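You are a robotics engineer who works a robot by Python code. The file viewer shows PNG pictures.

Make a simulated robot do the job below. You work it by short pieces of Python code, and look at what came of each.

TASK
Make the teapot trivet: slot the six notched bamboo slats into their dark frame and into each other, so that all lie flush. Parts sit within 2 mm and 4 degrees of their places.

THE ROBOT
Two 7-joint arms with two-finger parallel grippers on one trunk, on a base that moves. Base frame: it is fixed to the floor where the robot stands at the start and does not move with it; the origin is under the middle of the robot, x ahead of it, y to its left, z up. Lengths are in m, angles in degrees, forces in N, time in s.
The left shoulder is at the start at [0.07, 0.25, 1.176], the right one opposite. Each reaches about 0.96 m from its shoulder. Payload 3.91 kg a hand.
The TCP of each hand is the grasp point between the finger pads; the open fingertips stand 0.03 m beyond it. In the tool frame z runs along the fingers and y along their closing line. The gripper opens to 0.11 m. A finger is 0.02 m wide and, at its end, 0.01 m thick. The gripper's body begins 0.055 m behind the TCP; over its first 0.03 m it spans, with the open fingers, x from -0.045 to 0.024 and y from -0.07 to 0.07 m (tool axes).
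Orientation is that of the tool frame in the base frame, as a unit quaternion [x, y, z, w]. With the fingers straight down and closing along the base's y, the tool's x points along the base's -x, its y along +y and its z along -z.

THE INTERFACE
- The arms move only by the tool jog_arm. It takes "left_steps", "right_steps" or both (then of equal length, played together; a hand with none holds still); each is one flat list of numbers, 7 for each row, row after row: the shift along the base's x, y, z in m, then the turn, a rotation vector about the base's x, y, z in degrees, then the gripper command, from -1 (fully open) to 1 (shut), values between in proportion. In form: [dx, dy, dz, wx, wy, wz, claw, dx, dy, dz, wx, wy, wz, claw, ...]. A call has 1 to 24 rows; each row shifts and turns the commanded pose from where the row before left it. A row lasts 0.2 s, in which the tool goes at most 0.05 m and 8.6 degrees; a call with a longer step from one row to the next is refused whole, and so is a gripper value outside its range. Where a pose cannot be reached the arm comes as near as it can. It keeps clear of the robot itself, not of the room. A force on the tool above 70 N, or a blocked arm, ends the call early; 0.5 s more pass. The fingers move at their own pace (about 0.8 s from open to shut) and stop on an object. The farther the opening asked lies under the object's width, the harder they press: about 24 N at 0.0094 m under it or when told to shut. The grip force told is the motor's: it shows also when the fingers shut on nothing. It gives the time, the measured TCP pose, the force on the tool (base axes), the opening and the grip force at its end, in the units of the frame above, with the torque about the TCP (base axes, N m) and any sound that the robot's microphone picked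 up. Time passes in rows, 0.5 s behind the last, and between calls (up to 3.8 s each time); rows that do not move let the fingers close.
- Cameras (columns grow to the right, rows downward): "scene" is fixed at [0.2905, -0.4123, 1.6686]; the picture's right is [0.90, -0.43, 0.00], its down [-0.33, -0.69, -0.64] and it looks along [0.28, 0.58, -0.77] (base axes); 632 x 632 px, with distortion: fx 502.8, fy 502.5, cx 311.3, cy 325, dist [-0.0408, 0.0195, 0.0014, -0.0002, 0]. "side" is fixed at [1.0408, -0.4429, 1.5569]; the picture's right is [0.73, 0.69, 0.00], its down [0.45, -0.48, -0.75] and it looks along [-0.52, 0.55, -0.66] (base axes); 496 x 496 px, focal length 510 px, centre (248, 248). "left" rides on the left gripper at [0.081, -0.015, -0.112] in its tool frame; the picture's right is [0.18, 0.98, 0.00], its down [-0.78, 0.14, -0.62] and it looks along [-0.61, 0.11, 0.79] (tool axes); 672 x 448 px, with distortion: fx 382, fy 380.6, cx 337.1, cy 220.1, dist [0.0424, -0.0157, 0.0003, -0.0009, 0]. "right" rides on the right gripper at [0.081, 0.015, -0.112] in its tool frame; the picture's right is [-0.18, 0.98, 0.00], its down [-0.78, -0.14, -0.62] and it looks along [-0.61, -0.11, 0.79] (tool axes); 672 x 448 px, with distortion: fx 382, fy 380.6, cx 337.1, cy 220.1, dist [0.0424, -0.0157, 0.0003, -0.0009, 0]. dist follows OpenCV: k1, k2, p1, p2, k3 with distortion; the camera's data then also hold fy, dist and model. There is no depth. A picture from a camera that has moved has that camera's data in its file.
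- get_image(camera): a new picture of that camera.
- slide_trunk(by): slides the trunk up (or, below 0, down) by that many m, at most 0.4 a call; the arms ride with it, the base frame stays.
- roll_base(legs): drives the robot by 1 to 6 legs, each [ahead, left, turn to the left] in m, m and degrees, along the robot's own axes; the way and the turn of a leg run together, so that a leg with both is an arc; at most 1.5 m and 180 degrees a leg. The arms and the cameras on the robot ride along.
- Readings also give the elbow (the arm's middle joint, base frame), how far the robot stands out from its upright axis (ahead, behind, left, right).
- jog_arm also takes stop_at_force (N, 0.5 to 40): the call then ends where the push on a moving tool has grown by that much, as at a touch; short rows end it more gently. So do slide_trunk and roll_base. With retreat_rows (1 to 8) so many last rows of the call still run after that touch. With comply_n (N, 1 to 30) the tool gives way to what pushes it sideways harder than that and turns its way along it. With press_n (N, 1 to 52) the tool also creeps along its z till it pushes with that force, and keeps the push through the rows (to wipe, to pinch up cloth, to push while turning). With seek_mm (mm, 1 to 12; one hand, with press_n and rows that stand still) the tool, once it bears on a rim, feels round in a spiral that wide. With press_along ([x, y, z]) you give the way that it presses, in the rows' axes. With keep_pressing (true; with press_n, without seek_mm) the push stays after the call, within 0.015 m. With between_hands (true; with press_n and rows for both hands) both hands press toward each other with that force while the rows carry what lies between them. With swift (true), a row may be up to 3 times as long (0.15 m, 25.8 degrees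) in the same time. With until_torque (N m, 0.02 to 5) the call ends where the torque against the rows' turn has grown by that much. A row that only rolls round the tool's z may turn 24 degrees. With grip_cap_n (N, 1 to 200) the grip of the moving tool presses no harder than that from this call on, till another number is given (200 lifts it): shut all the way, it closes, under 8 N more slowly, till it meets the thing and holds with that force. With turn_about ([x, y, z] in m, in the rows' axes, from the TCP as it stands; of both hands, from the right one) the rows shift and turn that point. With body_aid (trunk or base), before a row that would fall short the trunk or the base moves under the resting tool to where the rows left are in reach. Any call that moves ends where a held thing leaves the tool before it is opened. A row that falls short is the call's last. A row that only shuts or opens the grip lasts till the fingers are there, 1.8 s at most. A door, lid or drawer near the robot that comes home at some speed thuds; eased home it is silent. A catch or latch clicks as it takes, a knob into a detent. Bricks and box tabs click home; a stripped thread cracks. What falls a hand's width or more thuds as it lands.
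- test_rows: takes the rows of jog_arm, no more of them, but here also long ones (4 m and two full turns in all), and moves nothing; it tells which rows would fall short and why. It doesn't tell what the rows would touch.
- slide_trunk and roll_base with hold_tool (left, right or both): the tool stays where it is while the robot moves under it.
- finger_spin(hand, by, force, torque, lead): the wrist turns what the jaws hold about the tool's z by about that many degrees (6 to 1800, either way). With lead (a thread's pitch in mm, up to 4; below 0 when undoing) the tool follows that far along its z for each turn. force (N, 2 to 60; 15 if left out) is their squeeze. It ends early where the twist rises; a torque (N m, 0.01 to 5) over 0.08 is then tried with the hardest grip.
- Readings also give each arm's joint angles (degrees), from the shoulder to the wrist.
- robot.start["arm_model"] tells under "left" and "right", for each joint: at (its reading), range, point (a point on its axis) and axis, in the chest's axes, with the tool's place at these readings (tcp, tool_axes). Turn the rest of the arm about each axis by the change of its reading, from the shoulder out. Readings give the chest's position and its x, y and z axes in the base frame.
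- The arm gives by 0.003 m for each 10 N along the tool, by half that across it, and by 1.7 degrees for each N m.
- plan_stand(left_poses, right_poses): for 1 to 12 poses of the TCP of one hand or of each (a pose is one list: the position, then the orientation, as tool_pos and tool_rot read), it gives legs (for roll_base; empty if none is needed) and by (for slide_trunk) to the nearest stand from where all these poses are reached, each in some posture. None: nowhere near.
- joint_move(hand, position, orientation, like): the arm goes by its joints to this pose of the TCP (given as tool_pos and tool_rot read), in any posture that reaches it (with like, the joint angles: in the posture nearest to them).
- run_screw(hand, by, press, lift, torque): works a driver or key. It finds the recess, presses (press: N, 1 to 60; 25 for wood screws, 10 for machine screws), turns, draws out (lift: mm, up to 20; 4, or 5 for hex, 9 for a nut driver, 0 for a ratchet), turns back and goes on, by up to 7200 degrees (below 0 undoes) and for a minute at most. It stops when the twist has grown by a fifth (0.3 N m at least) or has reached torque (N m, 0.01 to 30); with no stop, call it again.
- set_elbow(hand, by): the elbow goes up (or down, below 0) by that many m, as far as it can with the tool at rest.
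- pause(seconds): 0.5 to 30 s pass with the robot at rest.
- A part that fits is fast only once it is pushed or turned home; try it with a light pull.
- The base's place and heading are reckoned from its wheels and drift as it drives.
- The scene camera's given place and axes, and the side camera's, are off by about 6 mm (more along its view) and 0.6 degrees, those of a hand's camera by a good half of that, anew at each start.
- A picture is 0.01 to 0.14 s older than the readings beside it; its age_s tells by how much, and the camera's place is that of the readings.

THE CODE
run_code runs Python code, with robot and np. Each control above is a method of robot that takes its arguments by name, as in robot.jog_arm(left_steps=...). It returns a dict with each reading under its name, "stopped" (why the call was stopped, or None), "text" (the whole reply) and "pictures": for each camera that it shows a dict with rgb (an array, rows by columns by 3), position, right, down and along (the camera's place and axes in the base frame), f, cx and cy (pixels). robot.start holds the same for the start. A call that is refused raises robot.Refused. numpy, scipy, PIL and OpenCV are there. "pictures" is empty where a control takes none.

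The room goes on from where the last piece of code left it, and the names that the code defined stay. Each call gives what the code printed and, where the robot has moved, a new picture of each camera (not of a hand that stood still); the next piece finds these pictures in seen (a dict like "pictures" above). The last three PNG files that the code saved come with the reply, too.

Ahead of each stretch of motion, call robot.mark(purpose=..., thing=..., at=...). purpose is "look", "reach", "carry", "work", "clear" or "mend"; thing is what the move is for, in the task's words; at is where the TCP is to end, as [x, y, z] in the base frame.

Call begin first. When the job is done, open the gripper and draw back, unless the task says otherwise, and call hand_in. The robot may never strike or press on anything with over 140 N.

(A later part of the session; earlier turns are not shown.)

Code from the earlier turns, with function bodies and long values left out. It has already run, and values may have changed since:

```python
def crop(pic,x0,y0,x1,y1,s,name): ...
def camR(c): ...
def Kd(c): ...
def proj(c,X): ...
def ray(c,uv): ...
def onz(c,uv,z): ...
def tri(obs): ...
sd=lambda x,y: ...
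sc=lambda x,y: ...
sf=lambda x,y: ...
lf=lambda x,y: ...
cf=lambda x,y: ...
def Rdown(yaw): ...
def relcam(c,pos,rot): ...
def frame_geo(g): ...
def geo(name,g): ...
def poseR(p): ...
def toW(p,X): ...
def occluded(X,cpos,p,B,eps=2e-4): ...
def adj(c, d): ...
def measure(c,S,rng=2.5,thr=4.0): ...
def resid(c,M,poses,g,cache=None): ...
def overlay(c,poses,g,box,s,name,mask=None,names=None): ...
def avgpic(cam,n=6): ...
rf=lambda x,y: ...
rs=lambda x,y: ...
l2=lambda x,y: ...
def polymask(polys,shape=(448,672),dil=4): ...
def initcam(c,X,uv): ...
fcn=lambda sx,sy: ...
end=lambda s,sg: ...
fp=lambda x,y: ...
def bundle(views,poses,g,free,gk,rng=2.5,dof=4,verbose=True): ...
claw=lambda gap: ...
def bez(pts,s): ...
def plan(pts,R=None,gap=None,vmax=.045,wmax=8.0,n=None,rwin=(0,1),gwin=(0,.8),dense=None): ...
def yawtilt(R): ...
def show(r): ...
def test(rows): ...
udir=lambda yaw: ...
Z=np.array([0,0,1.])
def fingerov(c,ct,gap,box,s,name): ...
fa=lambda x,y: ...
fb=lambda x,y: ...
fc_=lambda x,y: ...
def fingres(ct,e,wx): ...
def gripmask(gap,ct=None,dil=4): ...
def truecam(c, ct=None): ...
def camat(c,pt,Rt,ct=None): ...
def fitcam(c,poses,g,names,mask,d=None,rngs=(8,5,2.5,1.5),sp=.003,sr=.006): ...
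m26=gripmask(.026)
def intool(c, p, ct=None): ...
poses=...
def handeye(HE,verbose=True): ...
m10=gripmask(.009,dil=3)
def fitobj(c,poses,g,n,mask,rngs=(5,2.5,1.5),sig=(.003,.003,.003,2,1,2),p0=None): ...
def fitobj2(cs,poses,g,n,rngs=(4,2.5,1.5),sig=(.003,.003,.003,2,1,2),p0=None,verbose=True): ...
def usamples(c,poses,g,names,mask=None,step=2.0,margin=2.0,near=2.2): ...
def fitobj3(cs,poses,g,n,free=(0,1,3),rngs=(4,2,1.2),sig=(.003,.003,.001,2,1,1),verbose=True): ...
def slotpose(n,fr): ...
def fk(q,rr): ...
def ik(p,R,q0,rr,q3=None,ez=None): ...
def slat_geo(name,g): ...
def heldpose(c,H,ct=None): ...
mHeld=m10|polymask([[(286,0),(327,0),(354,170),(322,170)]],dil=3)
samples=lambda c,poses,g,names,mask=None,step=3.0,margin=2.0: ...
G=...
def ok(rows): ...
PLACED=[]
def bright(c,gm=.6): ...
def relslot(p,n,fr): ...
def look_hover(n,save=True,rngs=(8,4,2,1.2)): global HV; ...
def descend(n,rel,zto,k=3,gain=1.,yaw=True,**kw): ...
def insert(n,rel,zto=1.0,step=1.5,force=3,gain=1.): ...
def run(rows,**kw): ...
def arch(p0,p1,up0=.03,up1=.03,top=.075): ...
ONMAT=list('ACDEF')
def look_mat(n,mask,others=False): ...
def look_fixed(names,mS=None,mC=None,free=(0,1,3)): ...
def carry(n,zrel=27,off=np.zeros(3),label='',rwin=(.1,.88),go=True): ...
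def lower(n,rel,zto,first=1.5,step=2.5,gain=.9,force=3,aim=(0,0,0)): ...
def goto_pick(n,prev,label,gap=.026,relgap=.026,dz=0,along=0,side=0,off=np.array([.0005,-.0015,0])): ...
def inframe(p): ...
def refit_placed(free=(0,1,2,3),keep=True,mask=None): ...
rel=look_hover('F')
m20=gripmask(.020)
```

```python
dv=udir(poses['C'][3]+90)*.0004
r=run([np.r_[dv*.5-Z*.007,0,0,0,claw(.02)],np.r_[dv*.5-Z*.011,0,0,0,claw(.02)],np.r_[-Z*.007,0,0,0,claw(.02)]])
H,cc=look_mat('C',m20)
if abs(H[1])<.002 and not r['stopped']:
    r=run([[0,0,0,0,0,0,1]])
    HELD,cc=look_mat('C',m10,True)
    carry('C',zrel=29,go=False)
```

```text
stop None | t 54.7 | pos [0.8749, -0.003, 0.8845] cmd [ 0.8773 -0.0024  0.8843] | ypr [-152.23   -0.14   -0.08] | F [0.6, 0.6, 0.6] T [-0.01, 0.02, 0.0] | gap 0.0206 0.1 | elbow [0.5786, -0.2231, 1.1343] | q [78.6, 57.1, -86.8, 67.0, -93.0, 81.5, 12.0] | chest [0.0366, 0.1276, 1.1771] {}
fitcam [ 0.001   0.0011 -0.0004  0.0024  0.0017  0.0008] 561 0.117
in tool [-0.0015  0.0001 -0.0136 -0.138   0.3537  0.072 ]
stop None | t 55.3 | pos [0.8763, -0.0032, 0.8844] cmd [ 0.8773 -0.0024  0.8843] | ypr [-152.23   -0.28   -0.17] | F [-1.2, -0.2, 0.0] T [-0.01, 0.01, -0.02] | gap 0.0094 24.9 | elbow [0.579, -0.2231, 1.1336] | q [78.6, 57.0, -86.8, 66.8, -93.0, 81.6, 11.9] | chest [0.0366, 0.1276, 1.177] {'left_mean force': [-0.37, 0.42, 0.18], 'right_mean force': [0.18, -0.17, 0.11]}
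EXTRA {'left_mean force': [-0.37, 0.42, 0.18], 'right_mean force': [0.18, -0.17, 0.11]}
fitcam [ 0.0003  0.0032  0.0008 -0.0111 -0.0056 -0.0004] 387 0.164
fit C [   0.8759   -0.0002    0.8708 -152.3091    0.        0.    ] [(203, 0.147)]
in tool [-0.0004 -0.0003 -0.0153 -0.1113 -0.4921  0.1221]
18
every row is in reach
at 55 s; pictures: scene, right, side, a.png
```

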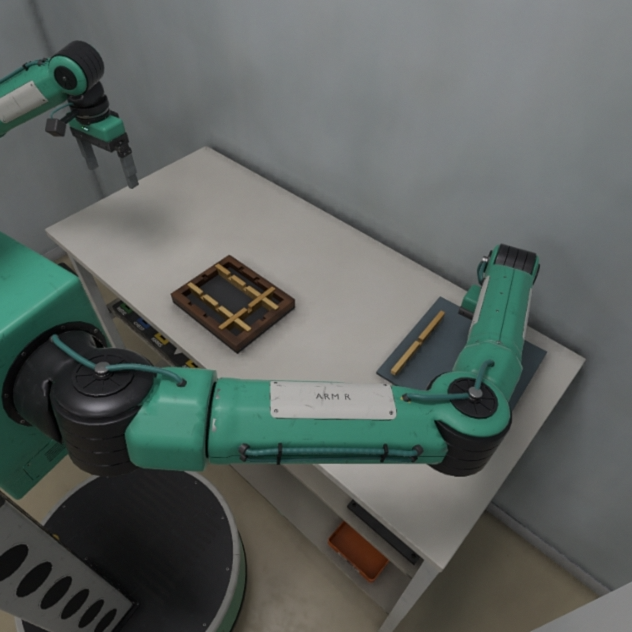

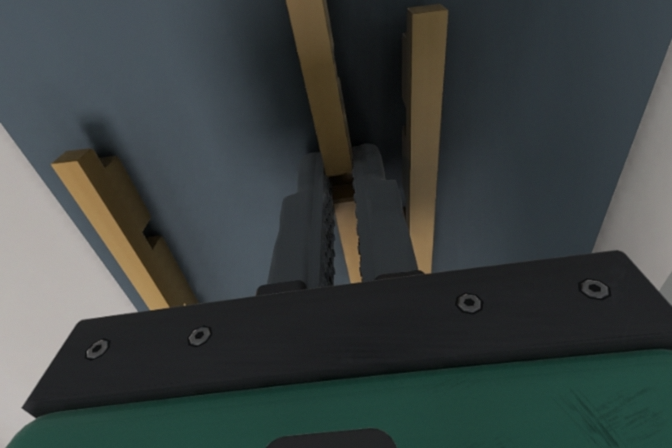

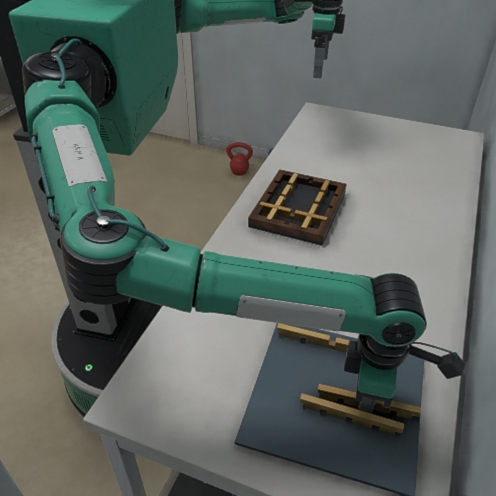

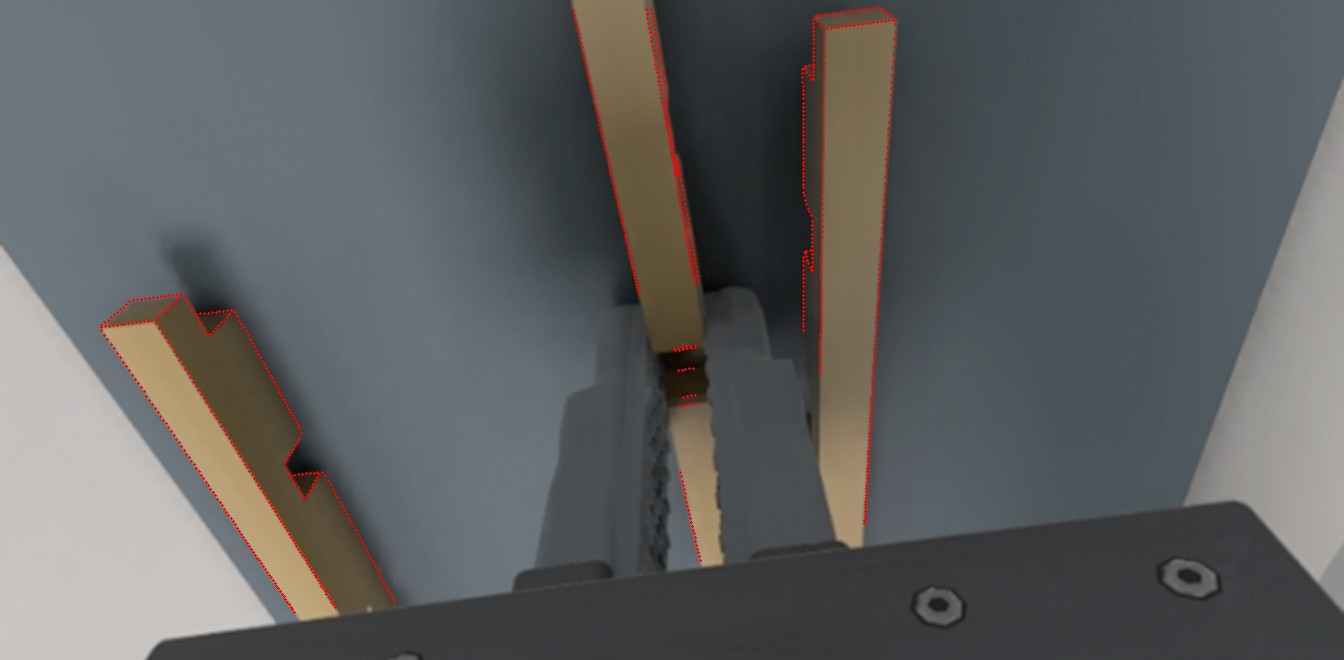

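```python
raw=avgpic('right',10);c,pt,Rt=truecam(raw);c['avg']=raw['avg']*1.5;ps={k:poses[k].copy() for k in ONMAT}
for d0 in (np.array([0.001,0.0011,-0.0004,0.0024,0.0017,0.0008]),np.array([0.0003,0.0032,0.0008,-0.0111,-0.0056,-0.0004]),np.array([0.0005,0.002,0.0003,-0.002,0,0])):
    for nm in (list('AD'),list('ACD')):
        d=fitcam(c,ps,G,nm,m10,d=d0,rngs=(3,2,1.2,1.2));cc=adj(c,d)
        p=fitobj3([(cc,m10)],ps,G,'C',rngs=(3,2,1.2),verbose=False);q=dict(ps);q['C']=p
        p2=fitobj3([(cc,m10)],q,G,'C',free=(0,1,2,3,4),rngs=(1.2,1.2),verbose=False)
        print('   ',intool(cc,p),intool(cc,p2))
q=dict(HV['ps']);p2=fitobj3([(HV['cc'],m10)],q,G,'F',free=(0,1,2,3,4),rngs=(1.2,1.2));print('F',intool(HV['cc'],q['F']),intool(HV['cc'],p2))
```

```text
fitcam [ 0.0003  0.0029  0.0007 -0.0091 -0.0052 -0.0006] 387 0.168
    [-0.0005 -0.0003 -0.0151 -0.1077 -0.3793  0.0903] [-0.0002 -0.0003 -0.0156 -0.1143  0.711   0.0903]
fitcam [ 0.0011 -0.0008 -0.0004  0.0123  0.0001 -0.0036] 467 0.197
    [-0.0015 -0.0002 -0.0138 -0.0305  0.8486 -0.2128] [-0.0004 -0.0003 -0.0153 -0.0773  0.7131 -0.2121]
fitcam [ 0.0003  0.0029  0.0007 -0.0091 -0.0052 -0.0006] 387 0.168
    [-0.0005 -0.0003 -0.0151 -0.1077 -0.3793  0.0903] [-0.0002 -0.0003 -0.0156 -0.1143  0.711   0.0903]
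fitcam [ 0.0001  0.0036  0.0011 -0.0134 -0.0072  0.0001] 414 0.188
    [-0.0003 -0.0003 -0.0155 -0.1064 -0.6484  0.0998] [-0.0002 -0.0004 -0.0156 -0.1164  0.72    0.0997]
fitcam [ 0.0003  0.0029  0.0007 -0.0091 -0.0052 -0.0006] 387 0.168
    [-0.0005 -0.0003 -0.0151 -0.1077 -0.3793  0.0903] [-0.0002 -0.0003 -0.0156 -0.1143  0.711   0.0903]
fitcam [ 0.0001  0.0036  0.0011 -0.0134 -0.0072  0.0001] 414 0.188
    [-0.0003 -0.0003 -0.0155 -0.1064 -0.6484  0.0998] [-0.0002 -0.0004 -0.0156 -0.1164  0.72    0.0998]
fit F [   0.4918    0.2872    0.873  -158.4831   -0.0203   -0.0821] [(205, 0.089)]
F [-0.0004 -0.0001 -0.015   0.0025  0.2968 -0.1451] [ 0.0003 -0.0002 -0.016  -0.0102  0.3743 -0.145 ]
at 55 s; pictures: none, as the robot has not moved
```

```python
HELD=np.array([-.0006,-.0003,-.0149,-.09,.3,0.]);ONMAT.remove('C')
r=carry('C',zrel=29,label='second short slat into the long slats and frame')
rel=look_hover('C');refit_placed()
if np.abs(rel[:2]).max()<3 and abs(rel[3])<.6 and rel[2]>26.5:
    r=lower('C',rel,16.5,first=min(2.5,rel[2]-26.5),gain=.7)
    rel=look_hover('C')
```

```text
18
every row is in reach
stop None | t 59.7 | pos [0.4549, 0.3776, 0.9144] cmd [0.4556 0.3798 0.9141] | ypr [-158.57    0.      0.  ] | F [-0.2, 0.5, -0.8] T [0.02, 0.01, -0.01] | gap 0.0094 24.5 | elbow [0.6046, 0.0336, 1.1182] | q [81.8, 19.2, -91.0, 106.1, -98.7, 88.5, 95.5] | chest [0.0345, 0.1286, 1.1743] {}
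fitcam [-0.0001 -0.0012 -0.0009 -0.0003 -0.0001  0.0007] 481 0.153
fit C [   0.457     0.3765    0.9003 -158.6356    0.2699    0.0528] [(189, 0.209)]
rel (kept in-hand pose) [ 0.56  3.84 30.13  0.04  0.27  0.05] 
rel (refit) [ 0.43  3.87 30.13 -0.    0.27  0.05]
B [-39.79   0.13   3.28  -0.29   0.     0.  ]
E [39.98  0.1   3.27 -0.26  0.    0.  ]
F [ -0.45 -49.94   3.26   0.02   0.     0.  ]
at 60 s; pictures: scene, right, side, a.png
```

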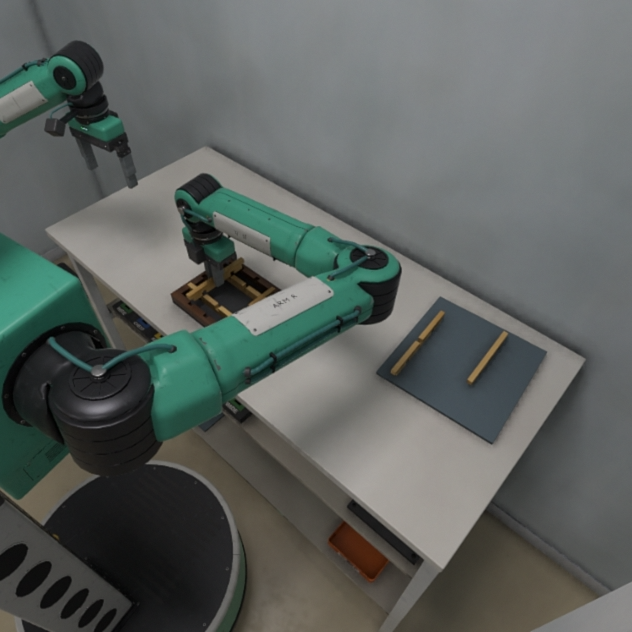

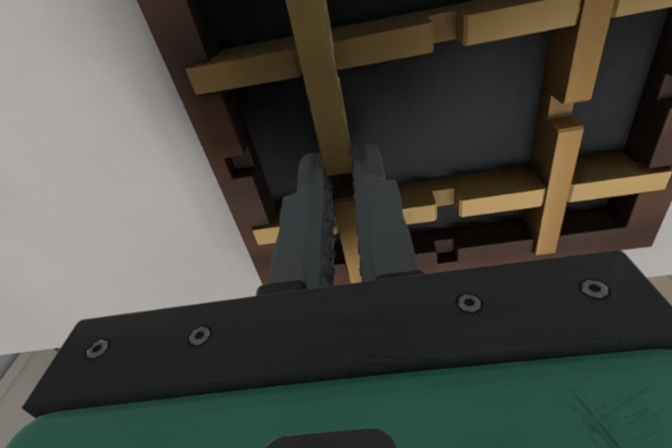

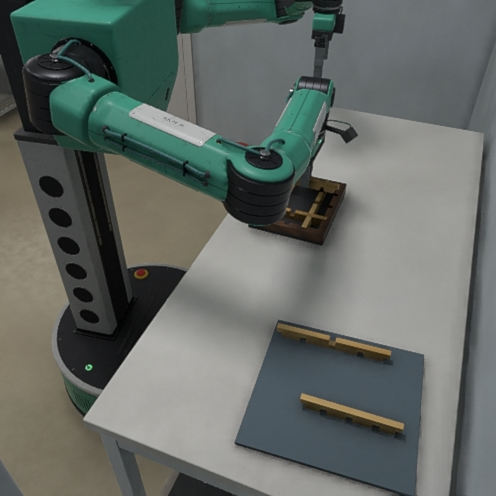

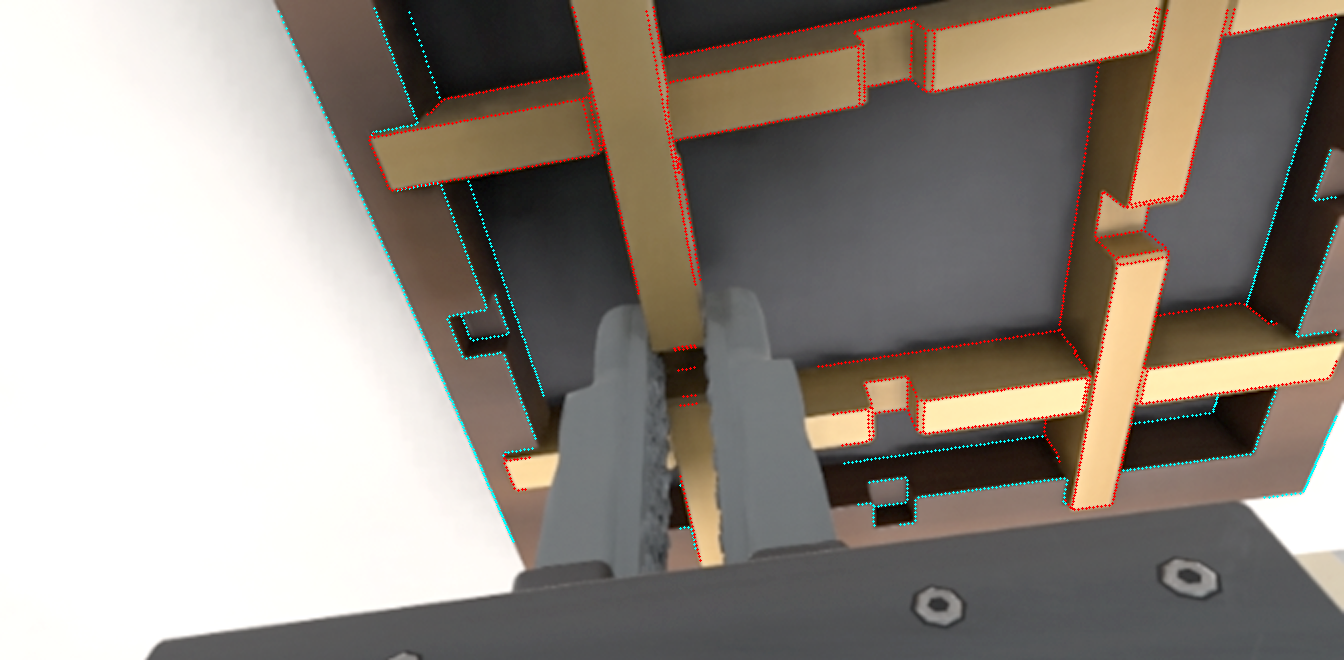

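```python
r=lower('C',rel,16.5,first=1.0,gain=.9,aim=(-.33,0,0))
rel=look_hover('C')
```

```text
stop None | t 61.5 | pos [0.4533, 0.382, 0.9] cmd [0.4549 0.3832 0.9004] | ypr [-158.44    0.      0.  ] | F [0.2, 0.1, -0.2] T [-0.03, 0.03, -0.01] | gap 0.0094 23.7 | elbow [0.5995, 0.0401, 1.1104] | q [80.6, 18.4, -91.9, 105.0, -100.1, 87.6, 95.4] | chest [0.0345, 0.1286, 1.1743] {}
fitcam [ 0.0018 -0.0008 -0.0015 -0.0013  0.0043  0.0034] 324 0.13
fit C [   0.4552    0.3811    0.8849 -158.4662    0.2631   -0.288 ] [(210, 0.15)]
rel (kept in-hand pose) [ 0.59 -1.06 14.75  0.18  0.26 -0.29] 
rel (refit) [ 0.46 -1.05 14.75  0.17  0.26 -0.29]
at 62 s; pictures: scene, right, side, a.png
```

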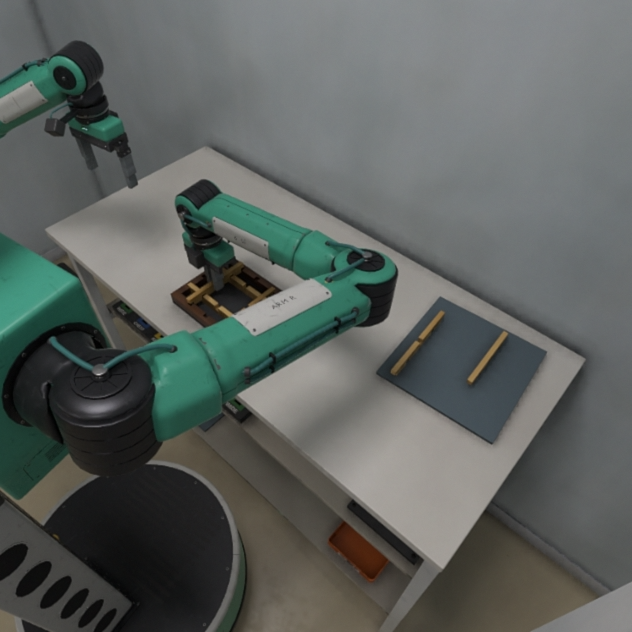

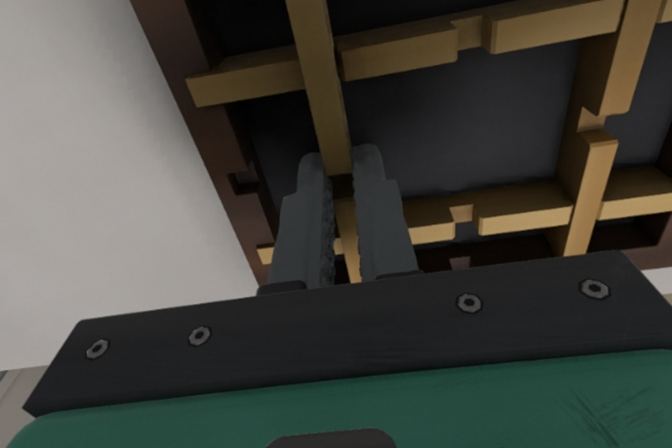

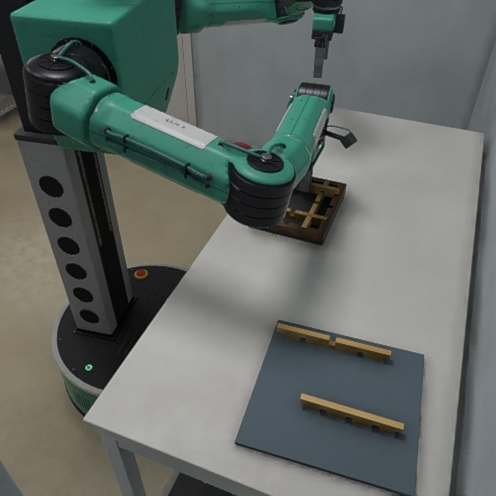

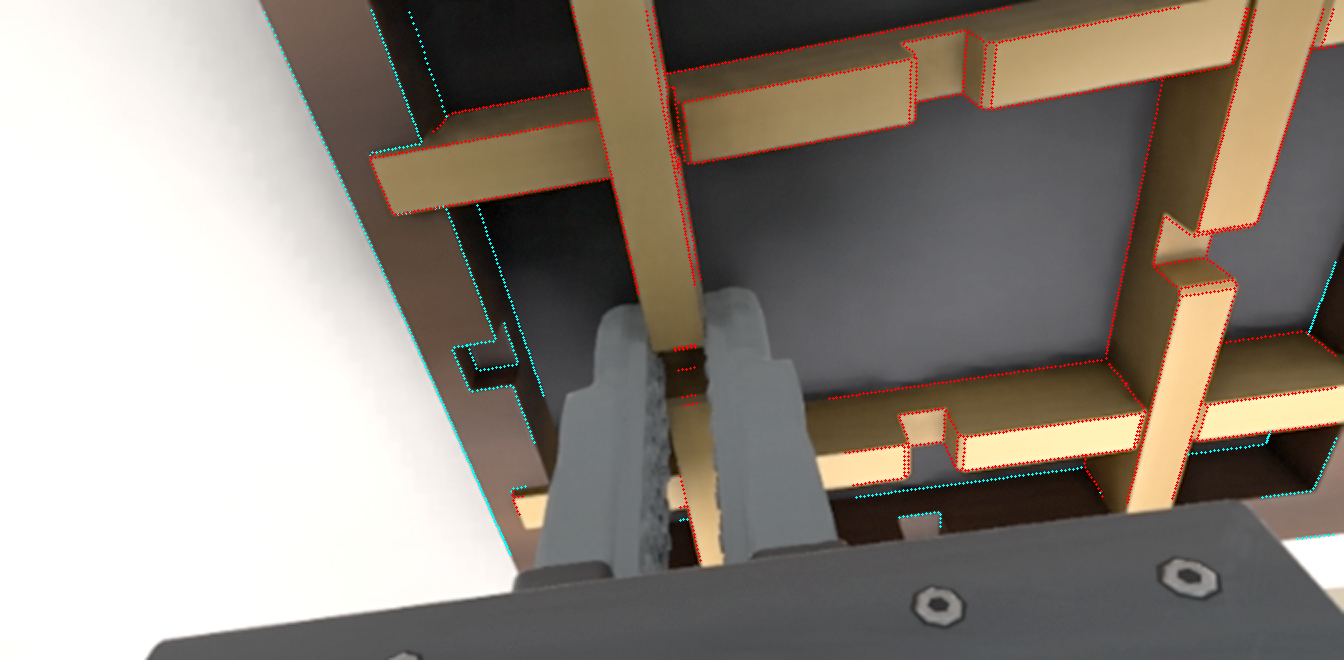

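```python
def look_hover(n,save=True,rngs=(8,4,2,1.2),allp=True):
    global HV
    raw=avgpic('right');c,pt,Rt=truecam(raw);c['avg']=raw['avg']*1.6
    ps={k:poses[k] for k in ['fr']+PLACED}
    mk=mHeld|polymask([[(320,170),(360,170),(366,290),(330,290)]])
    d=fitcam(c,ps,G,list(ps),mk,rngs=rngs)
    if not allp: d=fitcam(c,ps,G,['fr'],mk,d=d,rngs=(2,1.2))
    cc=adj(c,d)
    ps[n]=heldpose(cc,HELD);a=relslot(ps[n],n,poses['fr'])
    ps[n]=fitobj3([(cc,m10)],ps,G,n,rngs=(2,1.2));b=relslot(ps[n],n,poses['fr'])
    print('rel (kept in-hand pose)',a.round(2),'\nrel (refit)',b.round(2))
    HV=dict(c=c,d=d,cc=cc,ps=ps,rel=b,pt=pt,Rt=Rt,mask=mk)
    if save: overlay(cc,ps,G,(0,0,672,330),2,'a.png',m10)
    return b
rel=look_hover('C',save=False)
r=insert('C',np.array([(rel[0]+.33)*.8,(rel[1]+.1)*.85,rel[2],.12]),zto=1.5,force=5)
rel=look_hover('C',allp=False);refit_placed(keep=False)
```

```text
fitcam [ 0.0012 -0.0011 -0.0011 -0.0005 -0.0003  0.001 ] 1204 0.123
fit C [   0.4551    0.3811    0.8849 -158.6049    0.3147   -0.0218] [(210, 0.152)]
rel (kept in-hand pose) [ 0.65 -1.1  14.76  0.04  0.31 -0.02] 
rel (refit) [ 0.52 -1.1  14.76  0.03  0.31 -0.02]
stop None | t 63.8 | pos [0.4552, 0.3798, 0.888] cmd [0.4559 0.3827 0.8872] | ypr [-158.44    0.      0.  ] | F [-0.7, -0.8, 0.5] T [0.0, -0.01, 0.01] | gap 0.0094 23.7 | elbow [0.6006, 0.0404, 1.1042] | q [79.7, 18.5, -92.6, 104.6, -101.1, 86.8, 95.0] | chest [0.0341, 0.1285, 1.1743] {}
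fitcam [ 0.0009 -0.0007  0.0006  0.0001  0.0011  0.0002] 1181 0.121
fitcam [ 0.0014 -0.0001 -0.     -0.0016  0.0053  0.003 ] 269 0.112
fit C [   0.4561    0.3805    0.8735 -158.4573    0.2339   -0.2985] [(190, 0.077)]
rel (kept in-hand pose) [-0.08 -0.24  3.36  0.22  0.23 -0.3 ] 
rel (refit) [-0.15 -0.18  3.36  0.18  0.23 -0.3 ]
B [-39.55   0.3    3.32  -0.11   0.     0.  ]
E [40.12  0.36  2.72 -0.07  0.    0.  ]
F [ -0.31 -49.95   2.83   0.3    0.     0.  ]
at 64 s; pictures: scene, right, side, a.png
```

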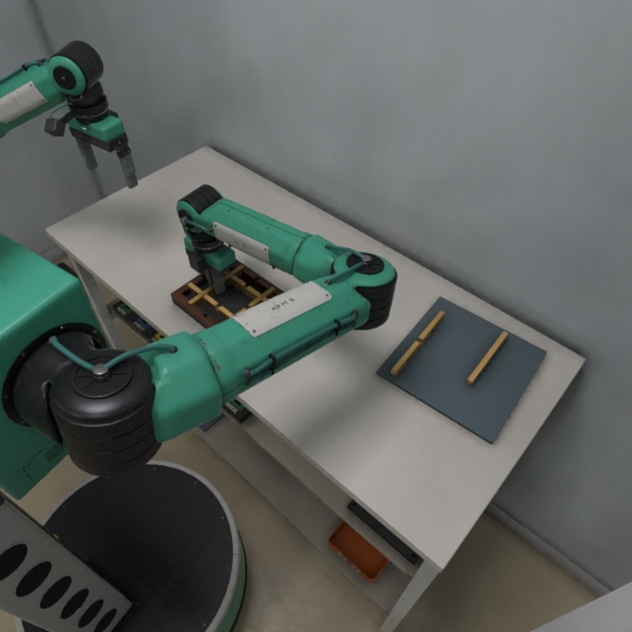

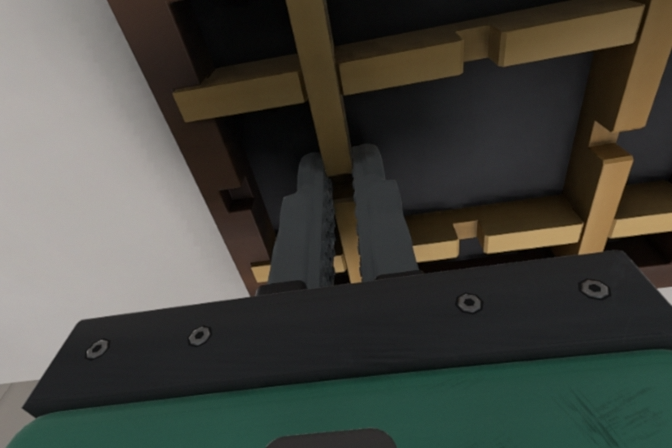

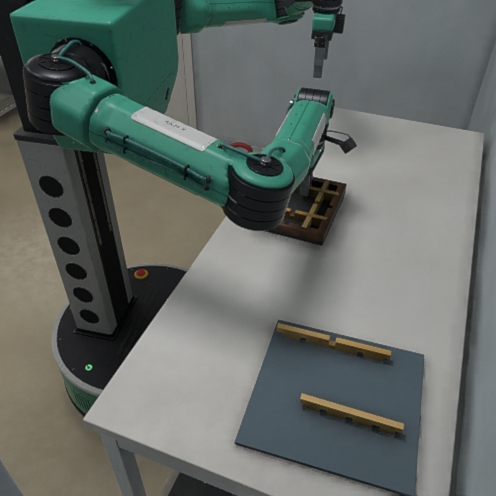

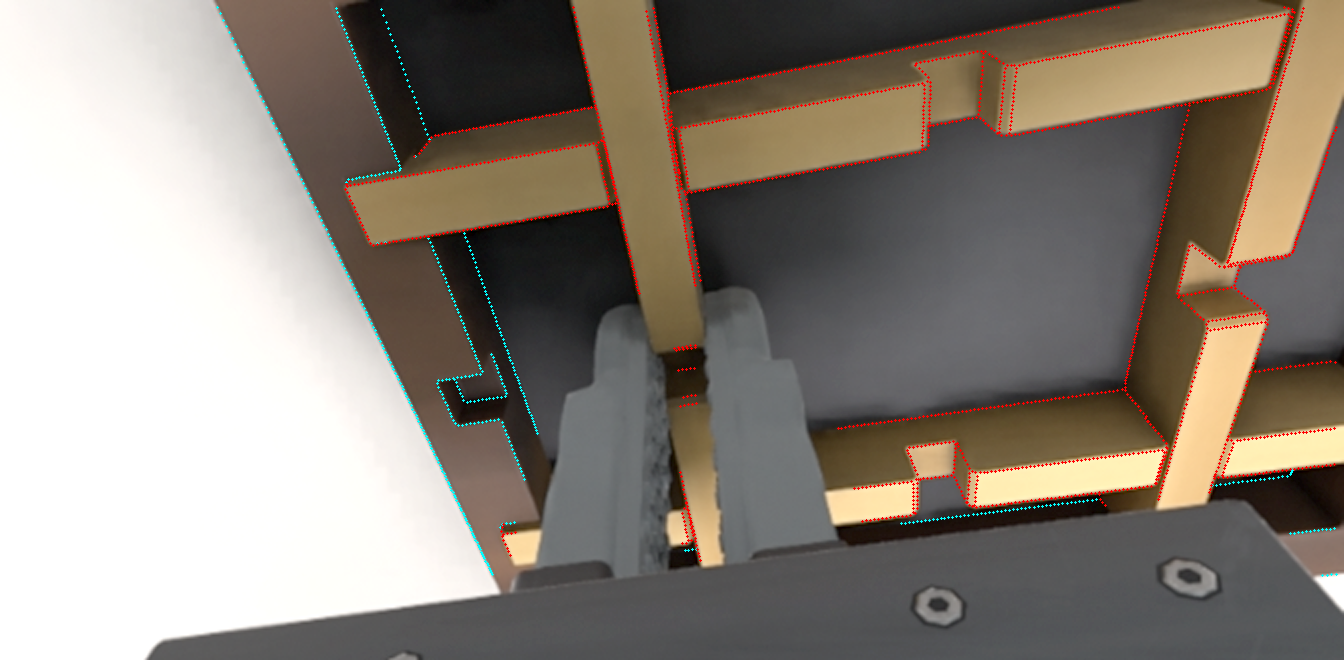

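```python
poses['C']=HV['ps']['C'].copy();poses['C'][4:]=0;PLACED.append('C')
r=goto_pick('A','second short slat','middle long slat with mixed notches',off=np.array([.0011,-.0012,0]))
H,cc=look_mat('A',m26)
psf=look_fixed(['fr','B','E','F','C'],free=(0,1,2,3,5))
```

```text
16
every row is in reach
stop None | t 64.4 | pos [0.4552, 0.3804, 0.8865] cmd [0.4559 0.3827 0.8872] | ypr [-158.44    0.09   -0.13] | F [-0.4, -0.2, -0.4] T [-0.02, -0.01, -0.01] | gap 0.0267 0.0 | elbow [0.6006, 0.0404, 1.1042] | q [79.7, 18.4, -92.6, 104.5, -101.1, 86.8, 95.0] | chest [0.0345, 0.1287, 1.1743] {'left_mean force': [0.1, 0.07, 0.07], 'right_mean force': [-0.81, -0.25, 0.22]}
EXTRA {'left_mean force': [0.1, 0.07, 0.07], 'right_mean force': [-0.81, -0.25, 0.22]}
stop None | t 68.6 | pos [0.7683, 0.0543, 0.8845] cmd [0.7701 0.0552 0.885 ] | ypr [-154.93   -0.11    0.02] | F [-0.5, 1.5, 0.1] T [-0.04, 0.02, -0.01] | gap 0.0267 0.1 | elbow [0.5642, -0.252, 1.1416] | q [79.4, 61.7, -90.0, 91.1, -95.2, 80.5, 34.5] | chest [0.0364, 0.1264, 1.176] {}
fitcam [ 0.0014  0.0011  0.0016  0.0051  0.0024 -0.0007] 317 0.11
in tool [ 0.0012 -0.0012 -0.0155 -0.0033  0.4829 -0.1177]
fit fr [ 0.4743  0.3337  0.8702 21.3924  0.      0.    ] [(147, 0.123), (243, 0.065)]
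fit B [  0.437    0.3192   0.8745 111.3708   0.      -0.1942] [(25, 0.236), (60, 0.184)]
B rel [ 0.16 -0.03  4.37 -0.02  0.   -0.19]
fit E [  0.5112   0.3482   0.8745 -68.7074   0.       0.0064] [(18, 0.185), (57, 0.172)]
E rel [-0.1  -0.33  4.38 -0.1   0.    0.01]
fit F [   0.492     0.287     0.8737 -158.5921    0.       -0.1196] [(61, 0.197), (55, 0.181)]
F rel [ 0.51 -0.06  3.57  0.02  0.   -0.12]
fit C [   0.4558    0.3813    0.8726 -158.724     0.       -0.0837] [(36, 0.115), (54, 0.171)]
C rel [-0.13 -1.14  2.41 -0.12  0.   -0.08]
at 69 s; pictures: scene, right, side, a.png, b.png, c.png
```

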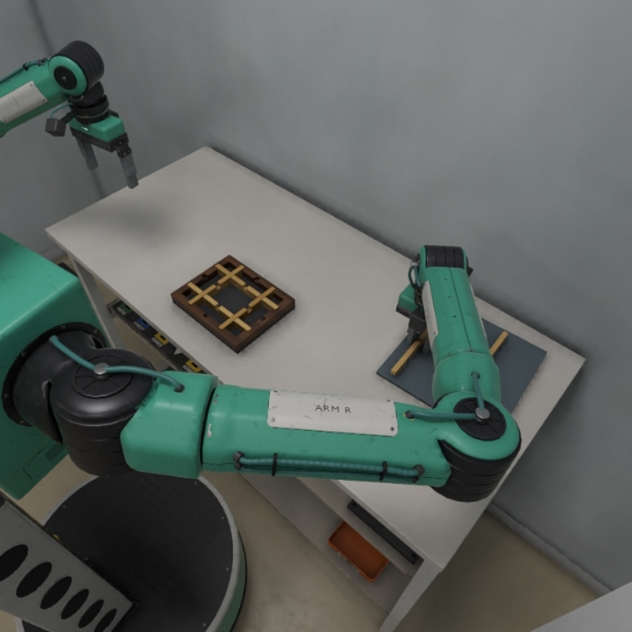

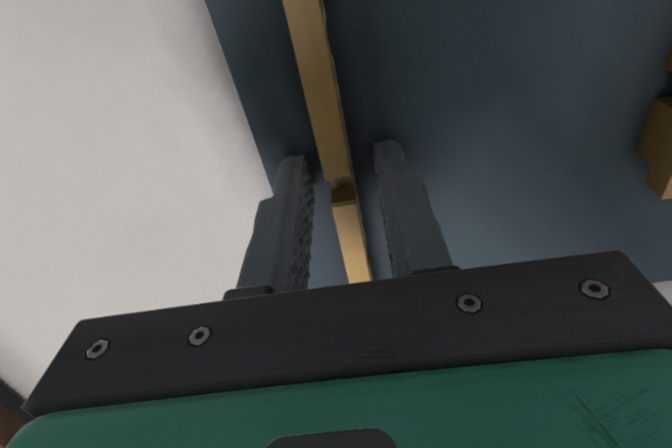

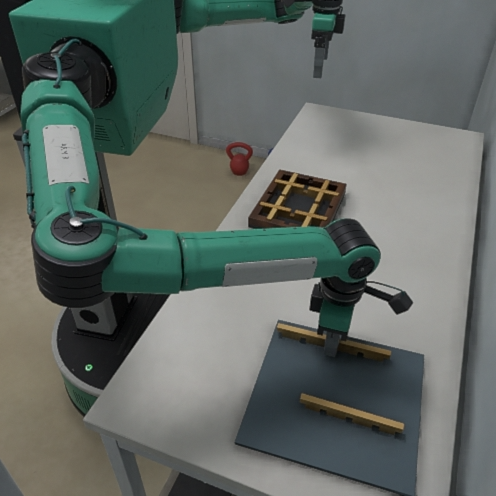

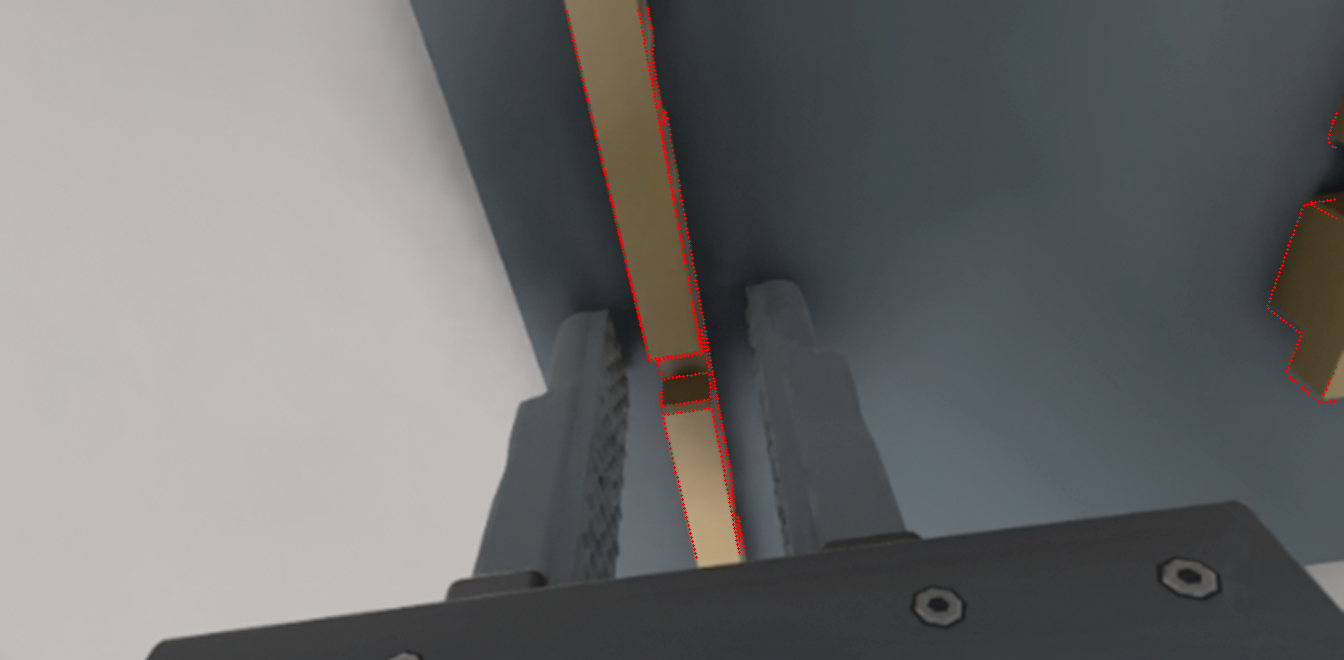

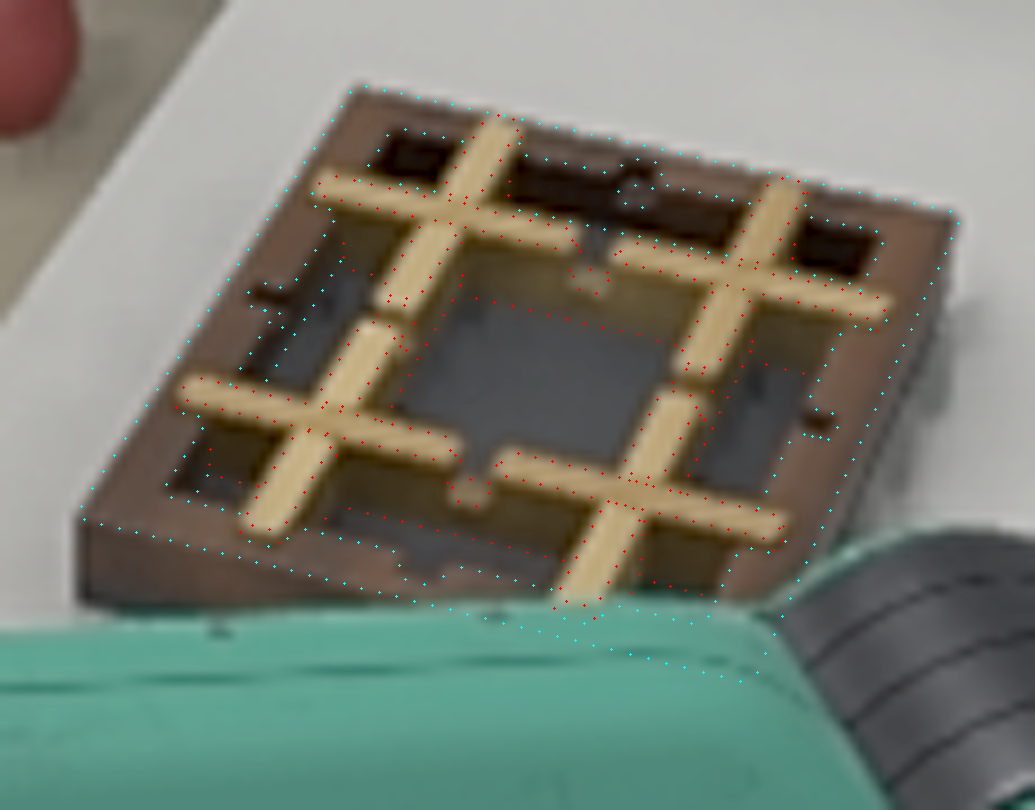

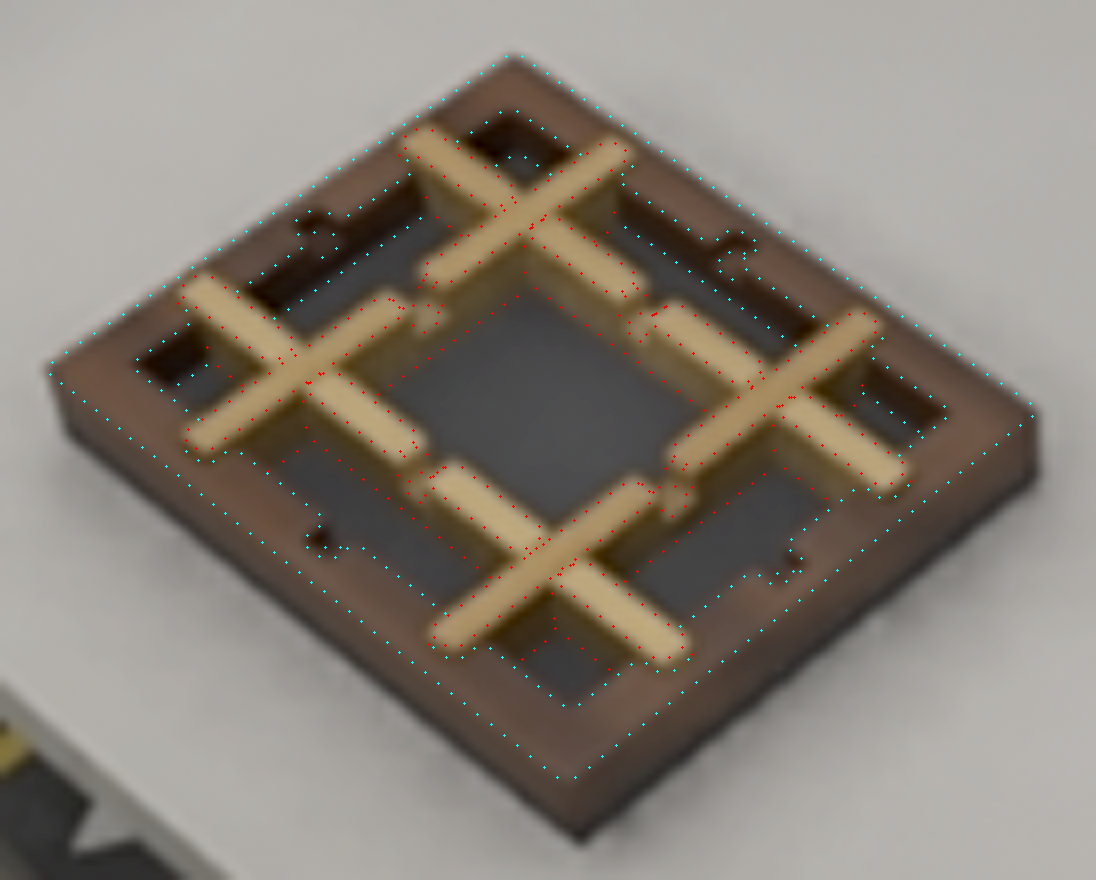

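```python
r=run([np.r_[udir(poses['A'][3]+90)*-.0007,0,0,0,claw(.02)],[0,0,0,0,0,0,1]])
def inhand(n,H0,free=(0,1,3)):
    raw=avgpic('right',8);c,pt,Rt=truecam(raw);c['avg']=raw['avg']*1.5
    ps={n:heldpose(c,H0)};ps[n]=fitobj3([(c,m10)],ps,G,n,free=free,rngs=(4,2,1.2));a=intool(c,ps[n])
    p2=fitobj3([(c,m10)],ps,G,n,free=sorted(set(free)|{2,4}),rngs=(1.2,1.2));b=intool(c,p2);print(a,b)
    overlay(c,ps,G,(200,0,480,300),3,'b.png',m10);return a,b
a,b=inhand('A',np.array([H[0],-.0003,H[2],0,.4,H[5]]))
HELD=(a+b)/2
if r['right_finger_gap']>.008 and abs(HELD[0])<.003:
    ONMAT.remove('A')
    r=carry('A',zrel=30,off=np.array([.0005,.0012,0]),label='middle long slat into the short slats and frame')
    rel=look_hover('A');refit_placed()
```

```text
stop None | t 69.5 | pos [0.7676, 0.0546, 0.8852] cmd [0.7698 0.0558 0.885 ] | ypr [-154.93   -0.14   -0.09] | F [0.1, -0.4, -0.1] T [0.0, -0.01, -0.01] | gap 0.0097 24.3 | elbow [0.5642, -0.252, 1.1416] | q [79.5, 61.7, -90.0, 91.0, -95.1, 80.7, 34.5] | chest [0.0365, 0.1264, 1.176] {}
fit A [   0.7662    0.0541    0.8688 -154.8574    0.2623   -0.1868] [(229, 0.115)]
fit A [   0.7657    0.054     0.8681 -154.8696    0.5089   -0.1868] [(228, 0.071)]
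[ 0.0009 -0.0002 -0.0155  0.013   0.4    -0.1177] [ 0.0014 -0.0003 -0.0162  0.0006  0.6467 -0.1177]
18
every row is in reach
stop None | t 74.0 | pos [0.4721, 0.3359, 0.9155] cmd [0.4746 0.3361 0.916 ] | ypr [-68.81   0.     0.  ] | F [0.8, 0.6, 0.2] T [-0.02, 0.01, 0.03] | gap 0.0097 23.7 | elbow [0.6105, -0.0109, 1.1223] | q [82.1, 25.8, -91.6, 111.2, -98.6, 87.7, 4.4] | chest [0.0343, 0.1277, 1.1769] {}
fitcam [-0.0006  0.0007 -0.0014 -0.002  -0.0026  0.0019] 1297 0.188
fit A [  0.4729   0.3334   0.9008 -68.7749   0.4456  -0.2363] [(221, 0.165)]
rel (kept in-hand pose) [-0.29 -1.29 30.67 -0.1   0.45 -0.24] 
rel (refit) [-0.24 -1.36 30.67 -0.14  0.45 -0.24]
B [-39.93   0.03   2.67  -0.24   0.     0.  ]
E [39.98  0.3   3.23 -0.14  0.    0.  ]
F [ -0.64 -49.75   3.26   0.04   0.     0.  ]
C [ 0.31 49.95  2.66  0.08  0.    0.  ]
at 74 s; pictures: scene, right, side, b.png, a.png
```

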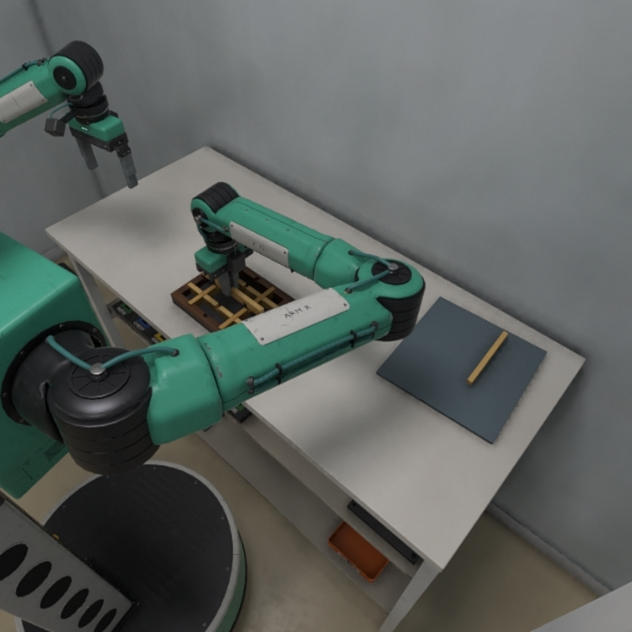

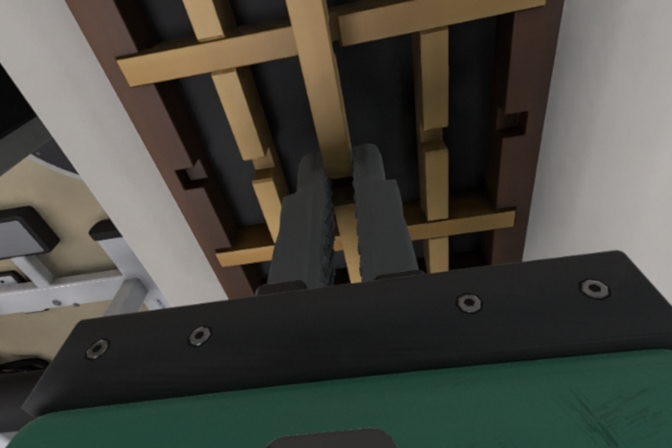

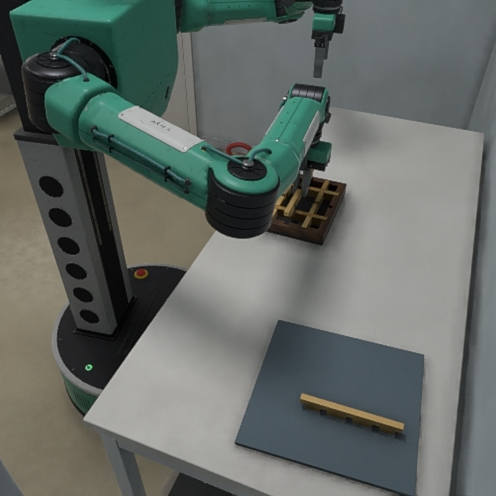

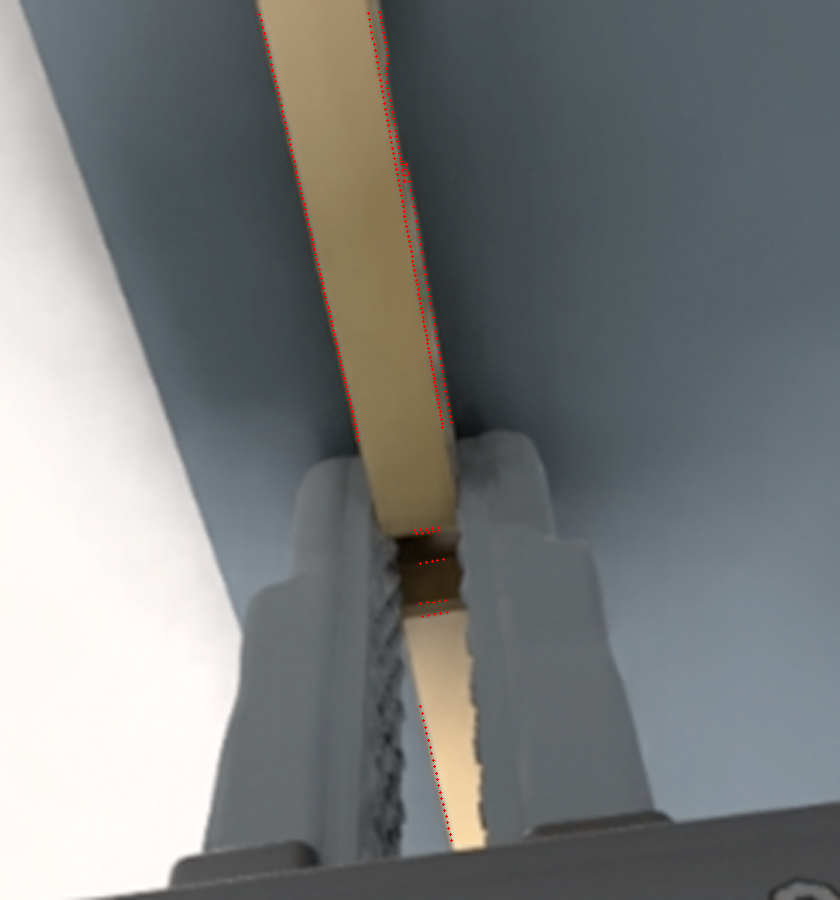

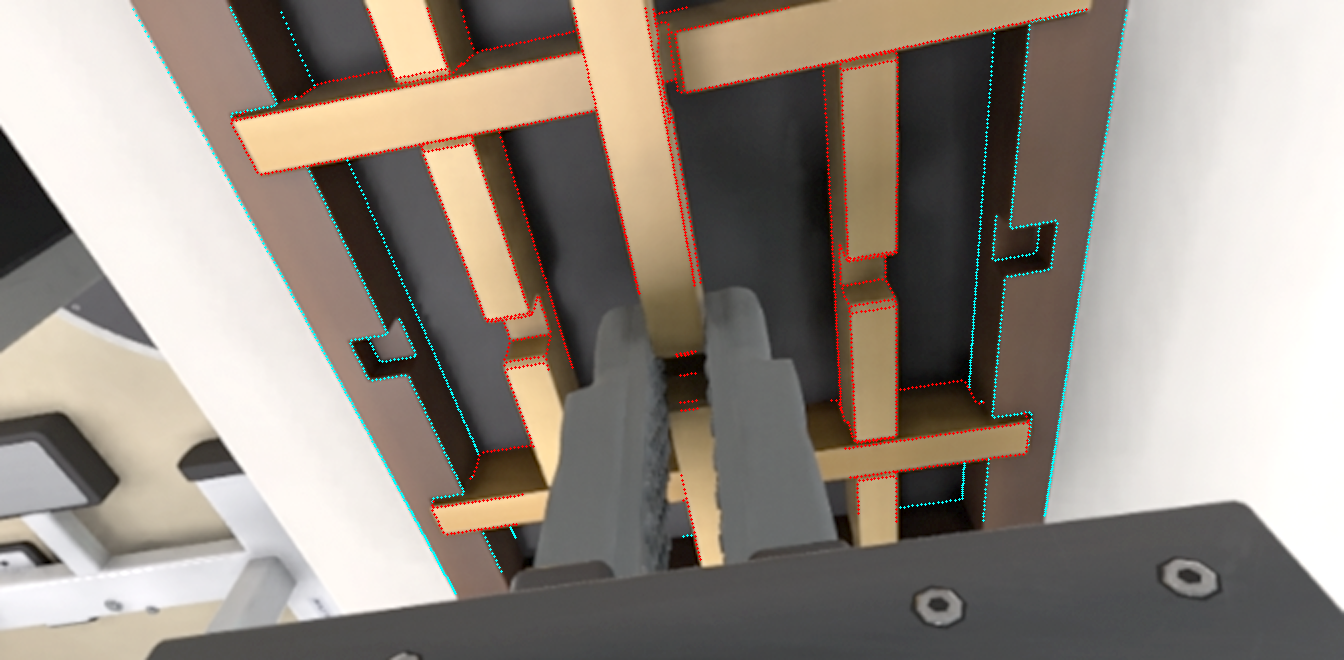

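```python
r=lower('A',rel,17,first=2,gain=.8,aim=(-.1,-.1,-.1))
rel=look_hover('A',allp=False);rel=look_hover('A',save=False)
```

```text
stop None | t 75.5 | pos [0.4737, 0.3352, 0.9022] cmd [0.4756 0.3363 0.9023] | ypr [-68.81   0.     0.  ] | F [-0.9, 0.0, 0.2] T [0.02, -0.03, -0.01] | gap 0.0097 23.9 | elbow [0.6098, -0.0106, 1.1164] | q [80.9, 25.9, -92.5, 110.7, -100.0, 86.7, 3.9] | chest [0.0344, 0.1277, 1.1769] {}
fitcam [ 0.0004  0.0009  0.0003 -0.0015 -0.0019  0.0019] 1389 0.124
fitcam [ 0.0011  0.001   0.0002 -0.0024  0.002   0.002 ] 536 0.096
fit A [  0.475    0.3326   0.8865 -68.7784   0.1597  -0.1108] [(213, 0.173)]
rel (kept in-hand pose) [ 1.26  0.35 16.38 -0.08  0.16 -0.11] 
rel (refit) [ 1.3   0.27 16.38 -0.14  0.16 -0.11]
fitcam [ 0.0004  0.0009  0.0003 -0.0015 -0.0019  0.0019] 1392 0.124
fit A [  0.4747   0.3326   0.8866 -68.7864   0.3897  -0.1431] [(212, 0.178)]
rel (kept in-hand pose) [ 1.15  0.09 16.46 -0.09  0.39 -0.14] 
rel (refit) [ 1.2   0.01 16.46 -0.15  0.39 -0.14]
at 76 s; pictures: scene, right, side, a.png
```

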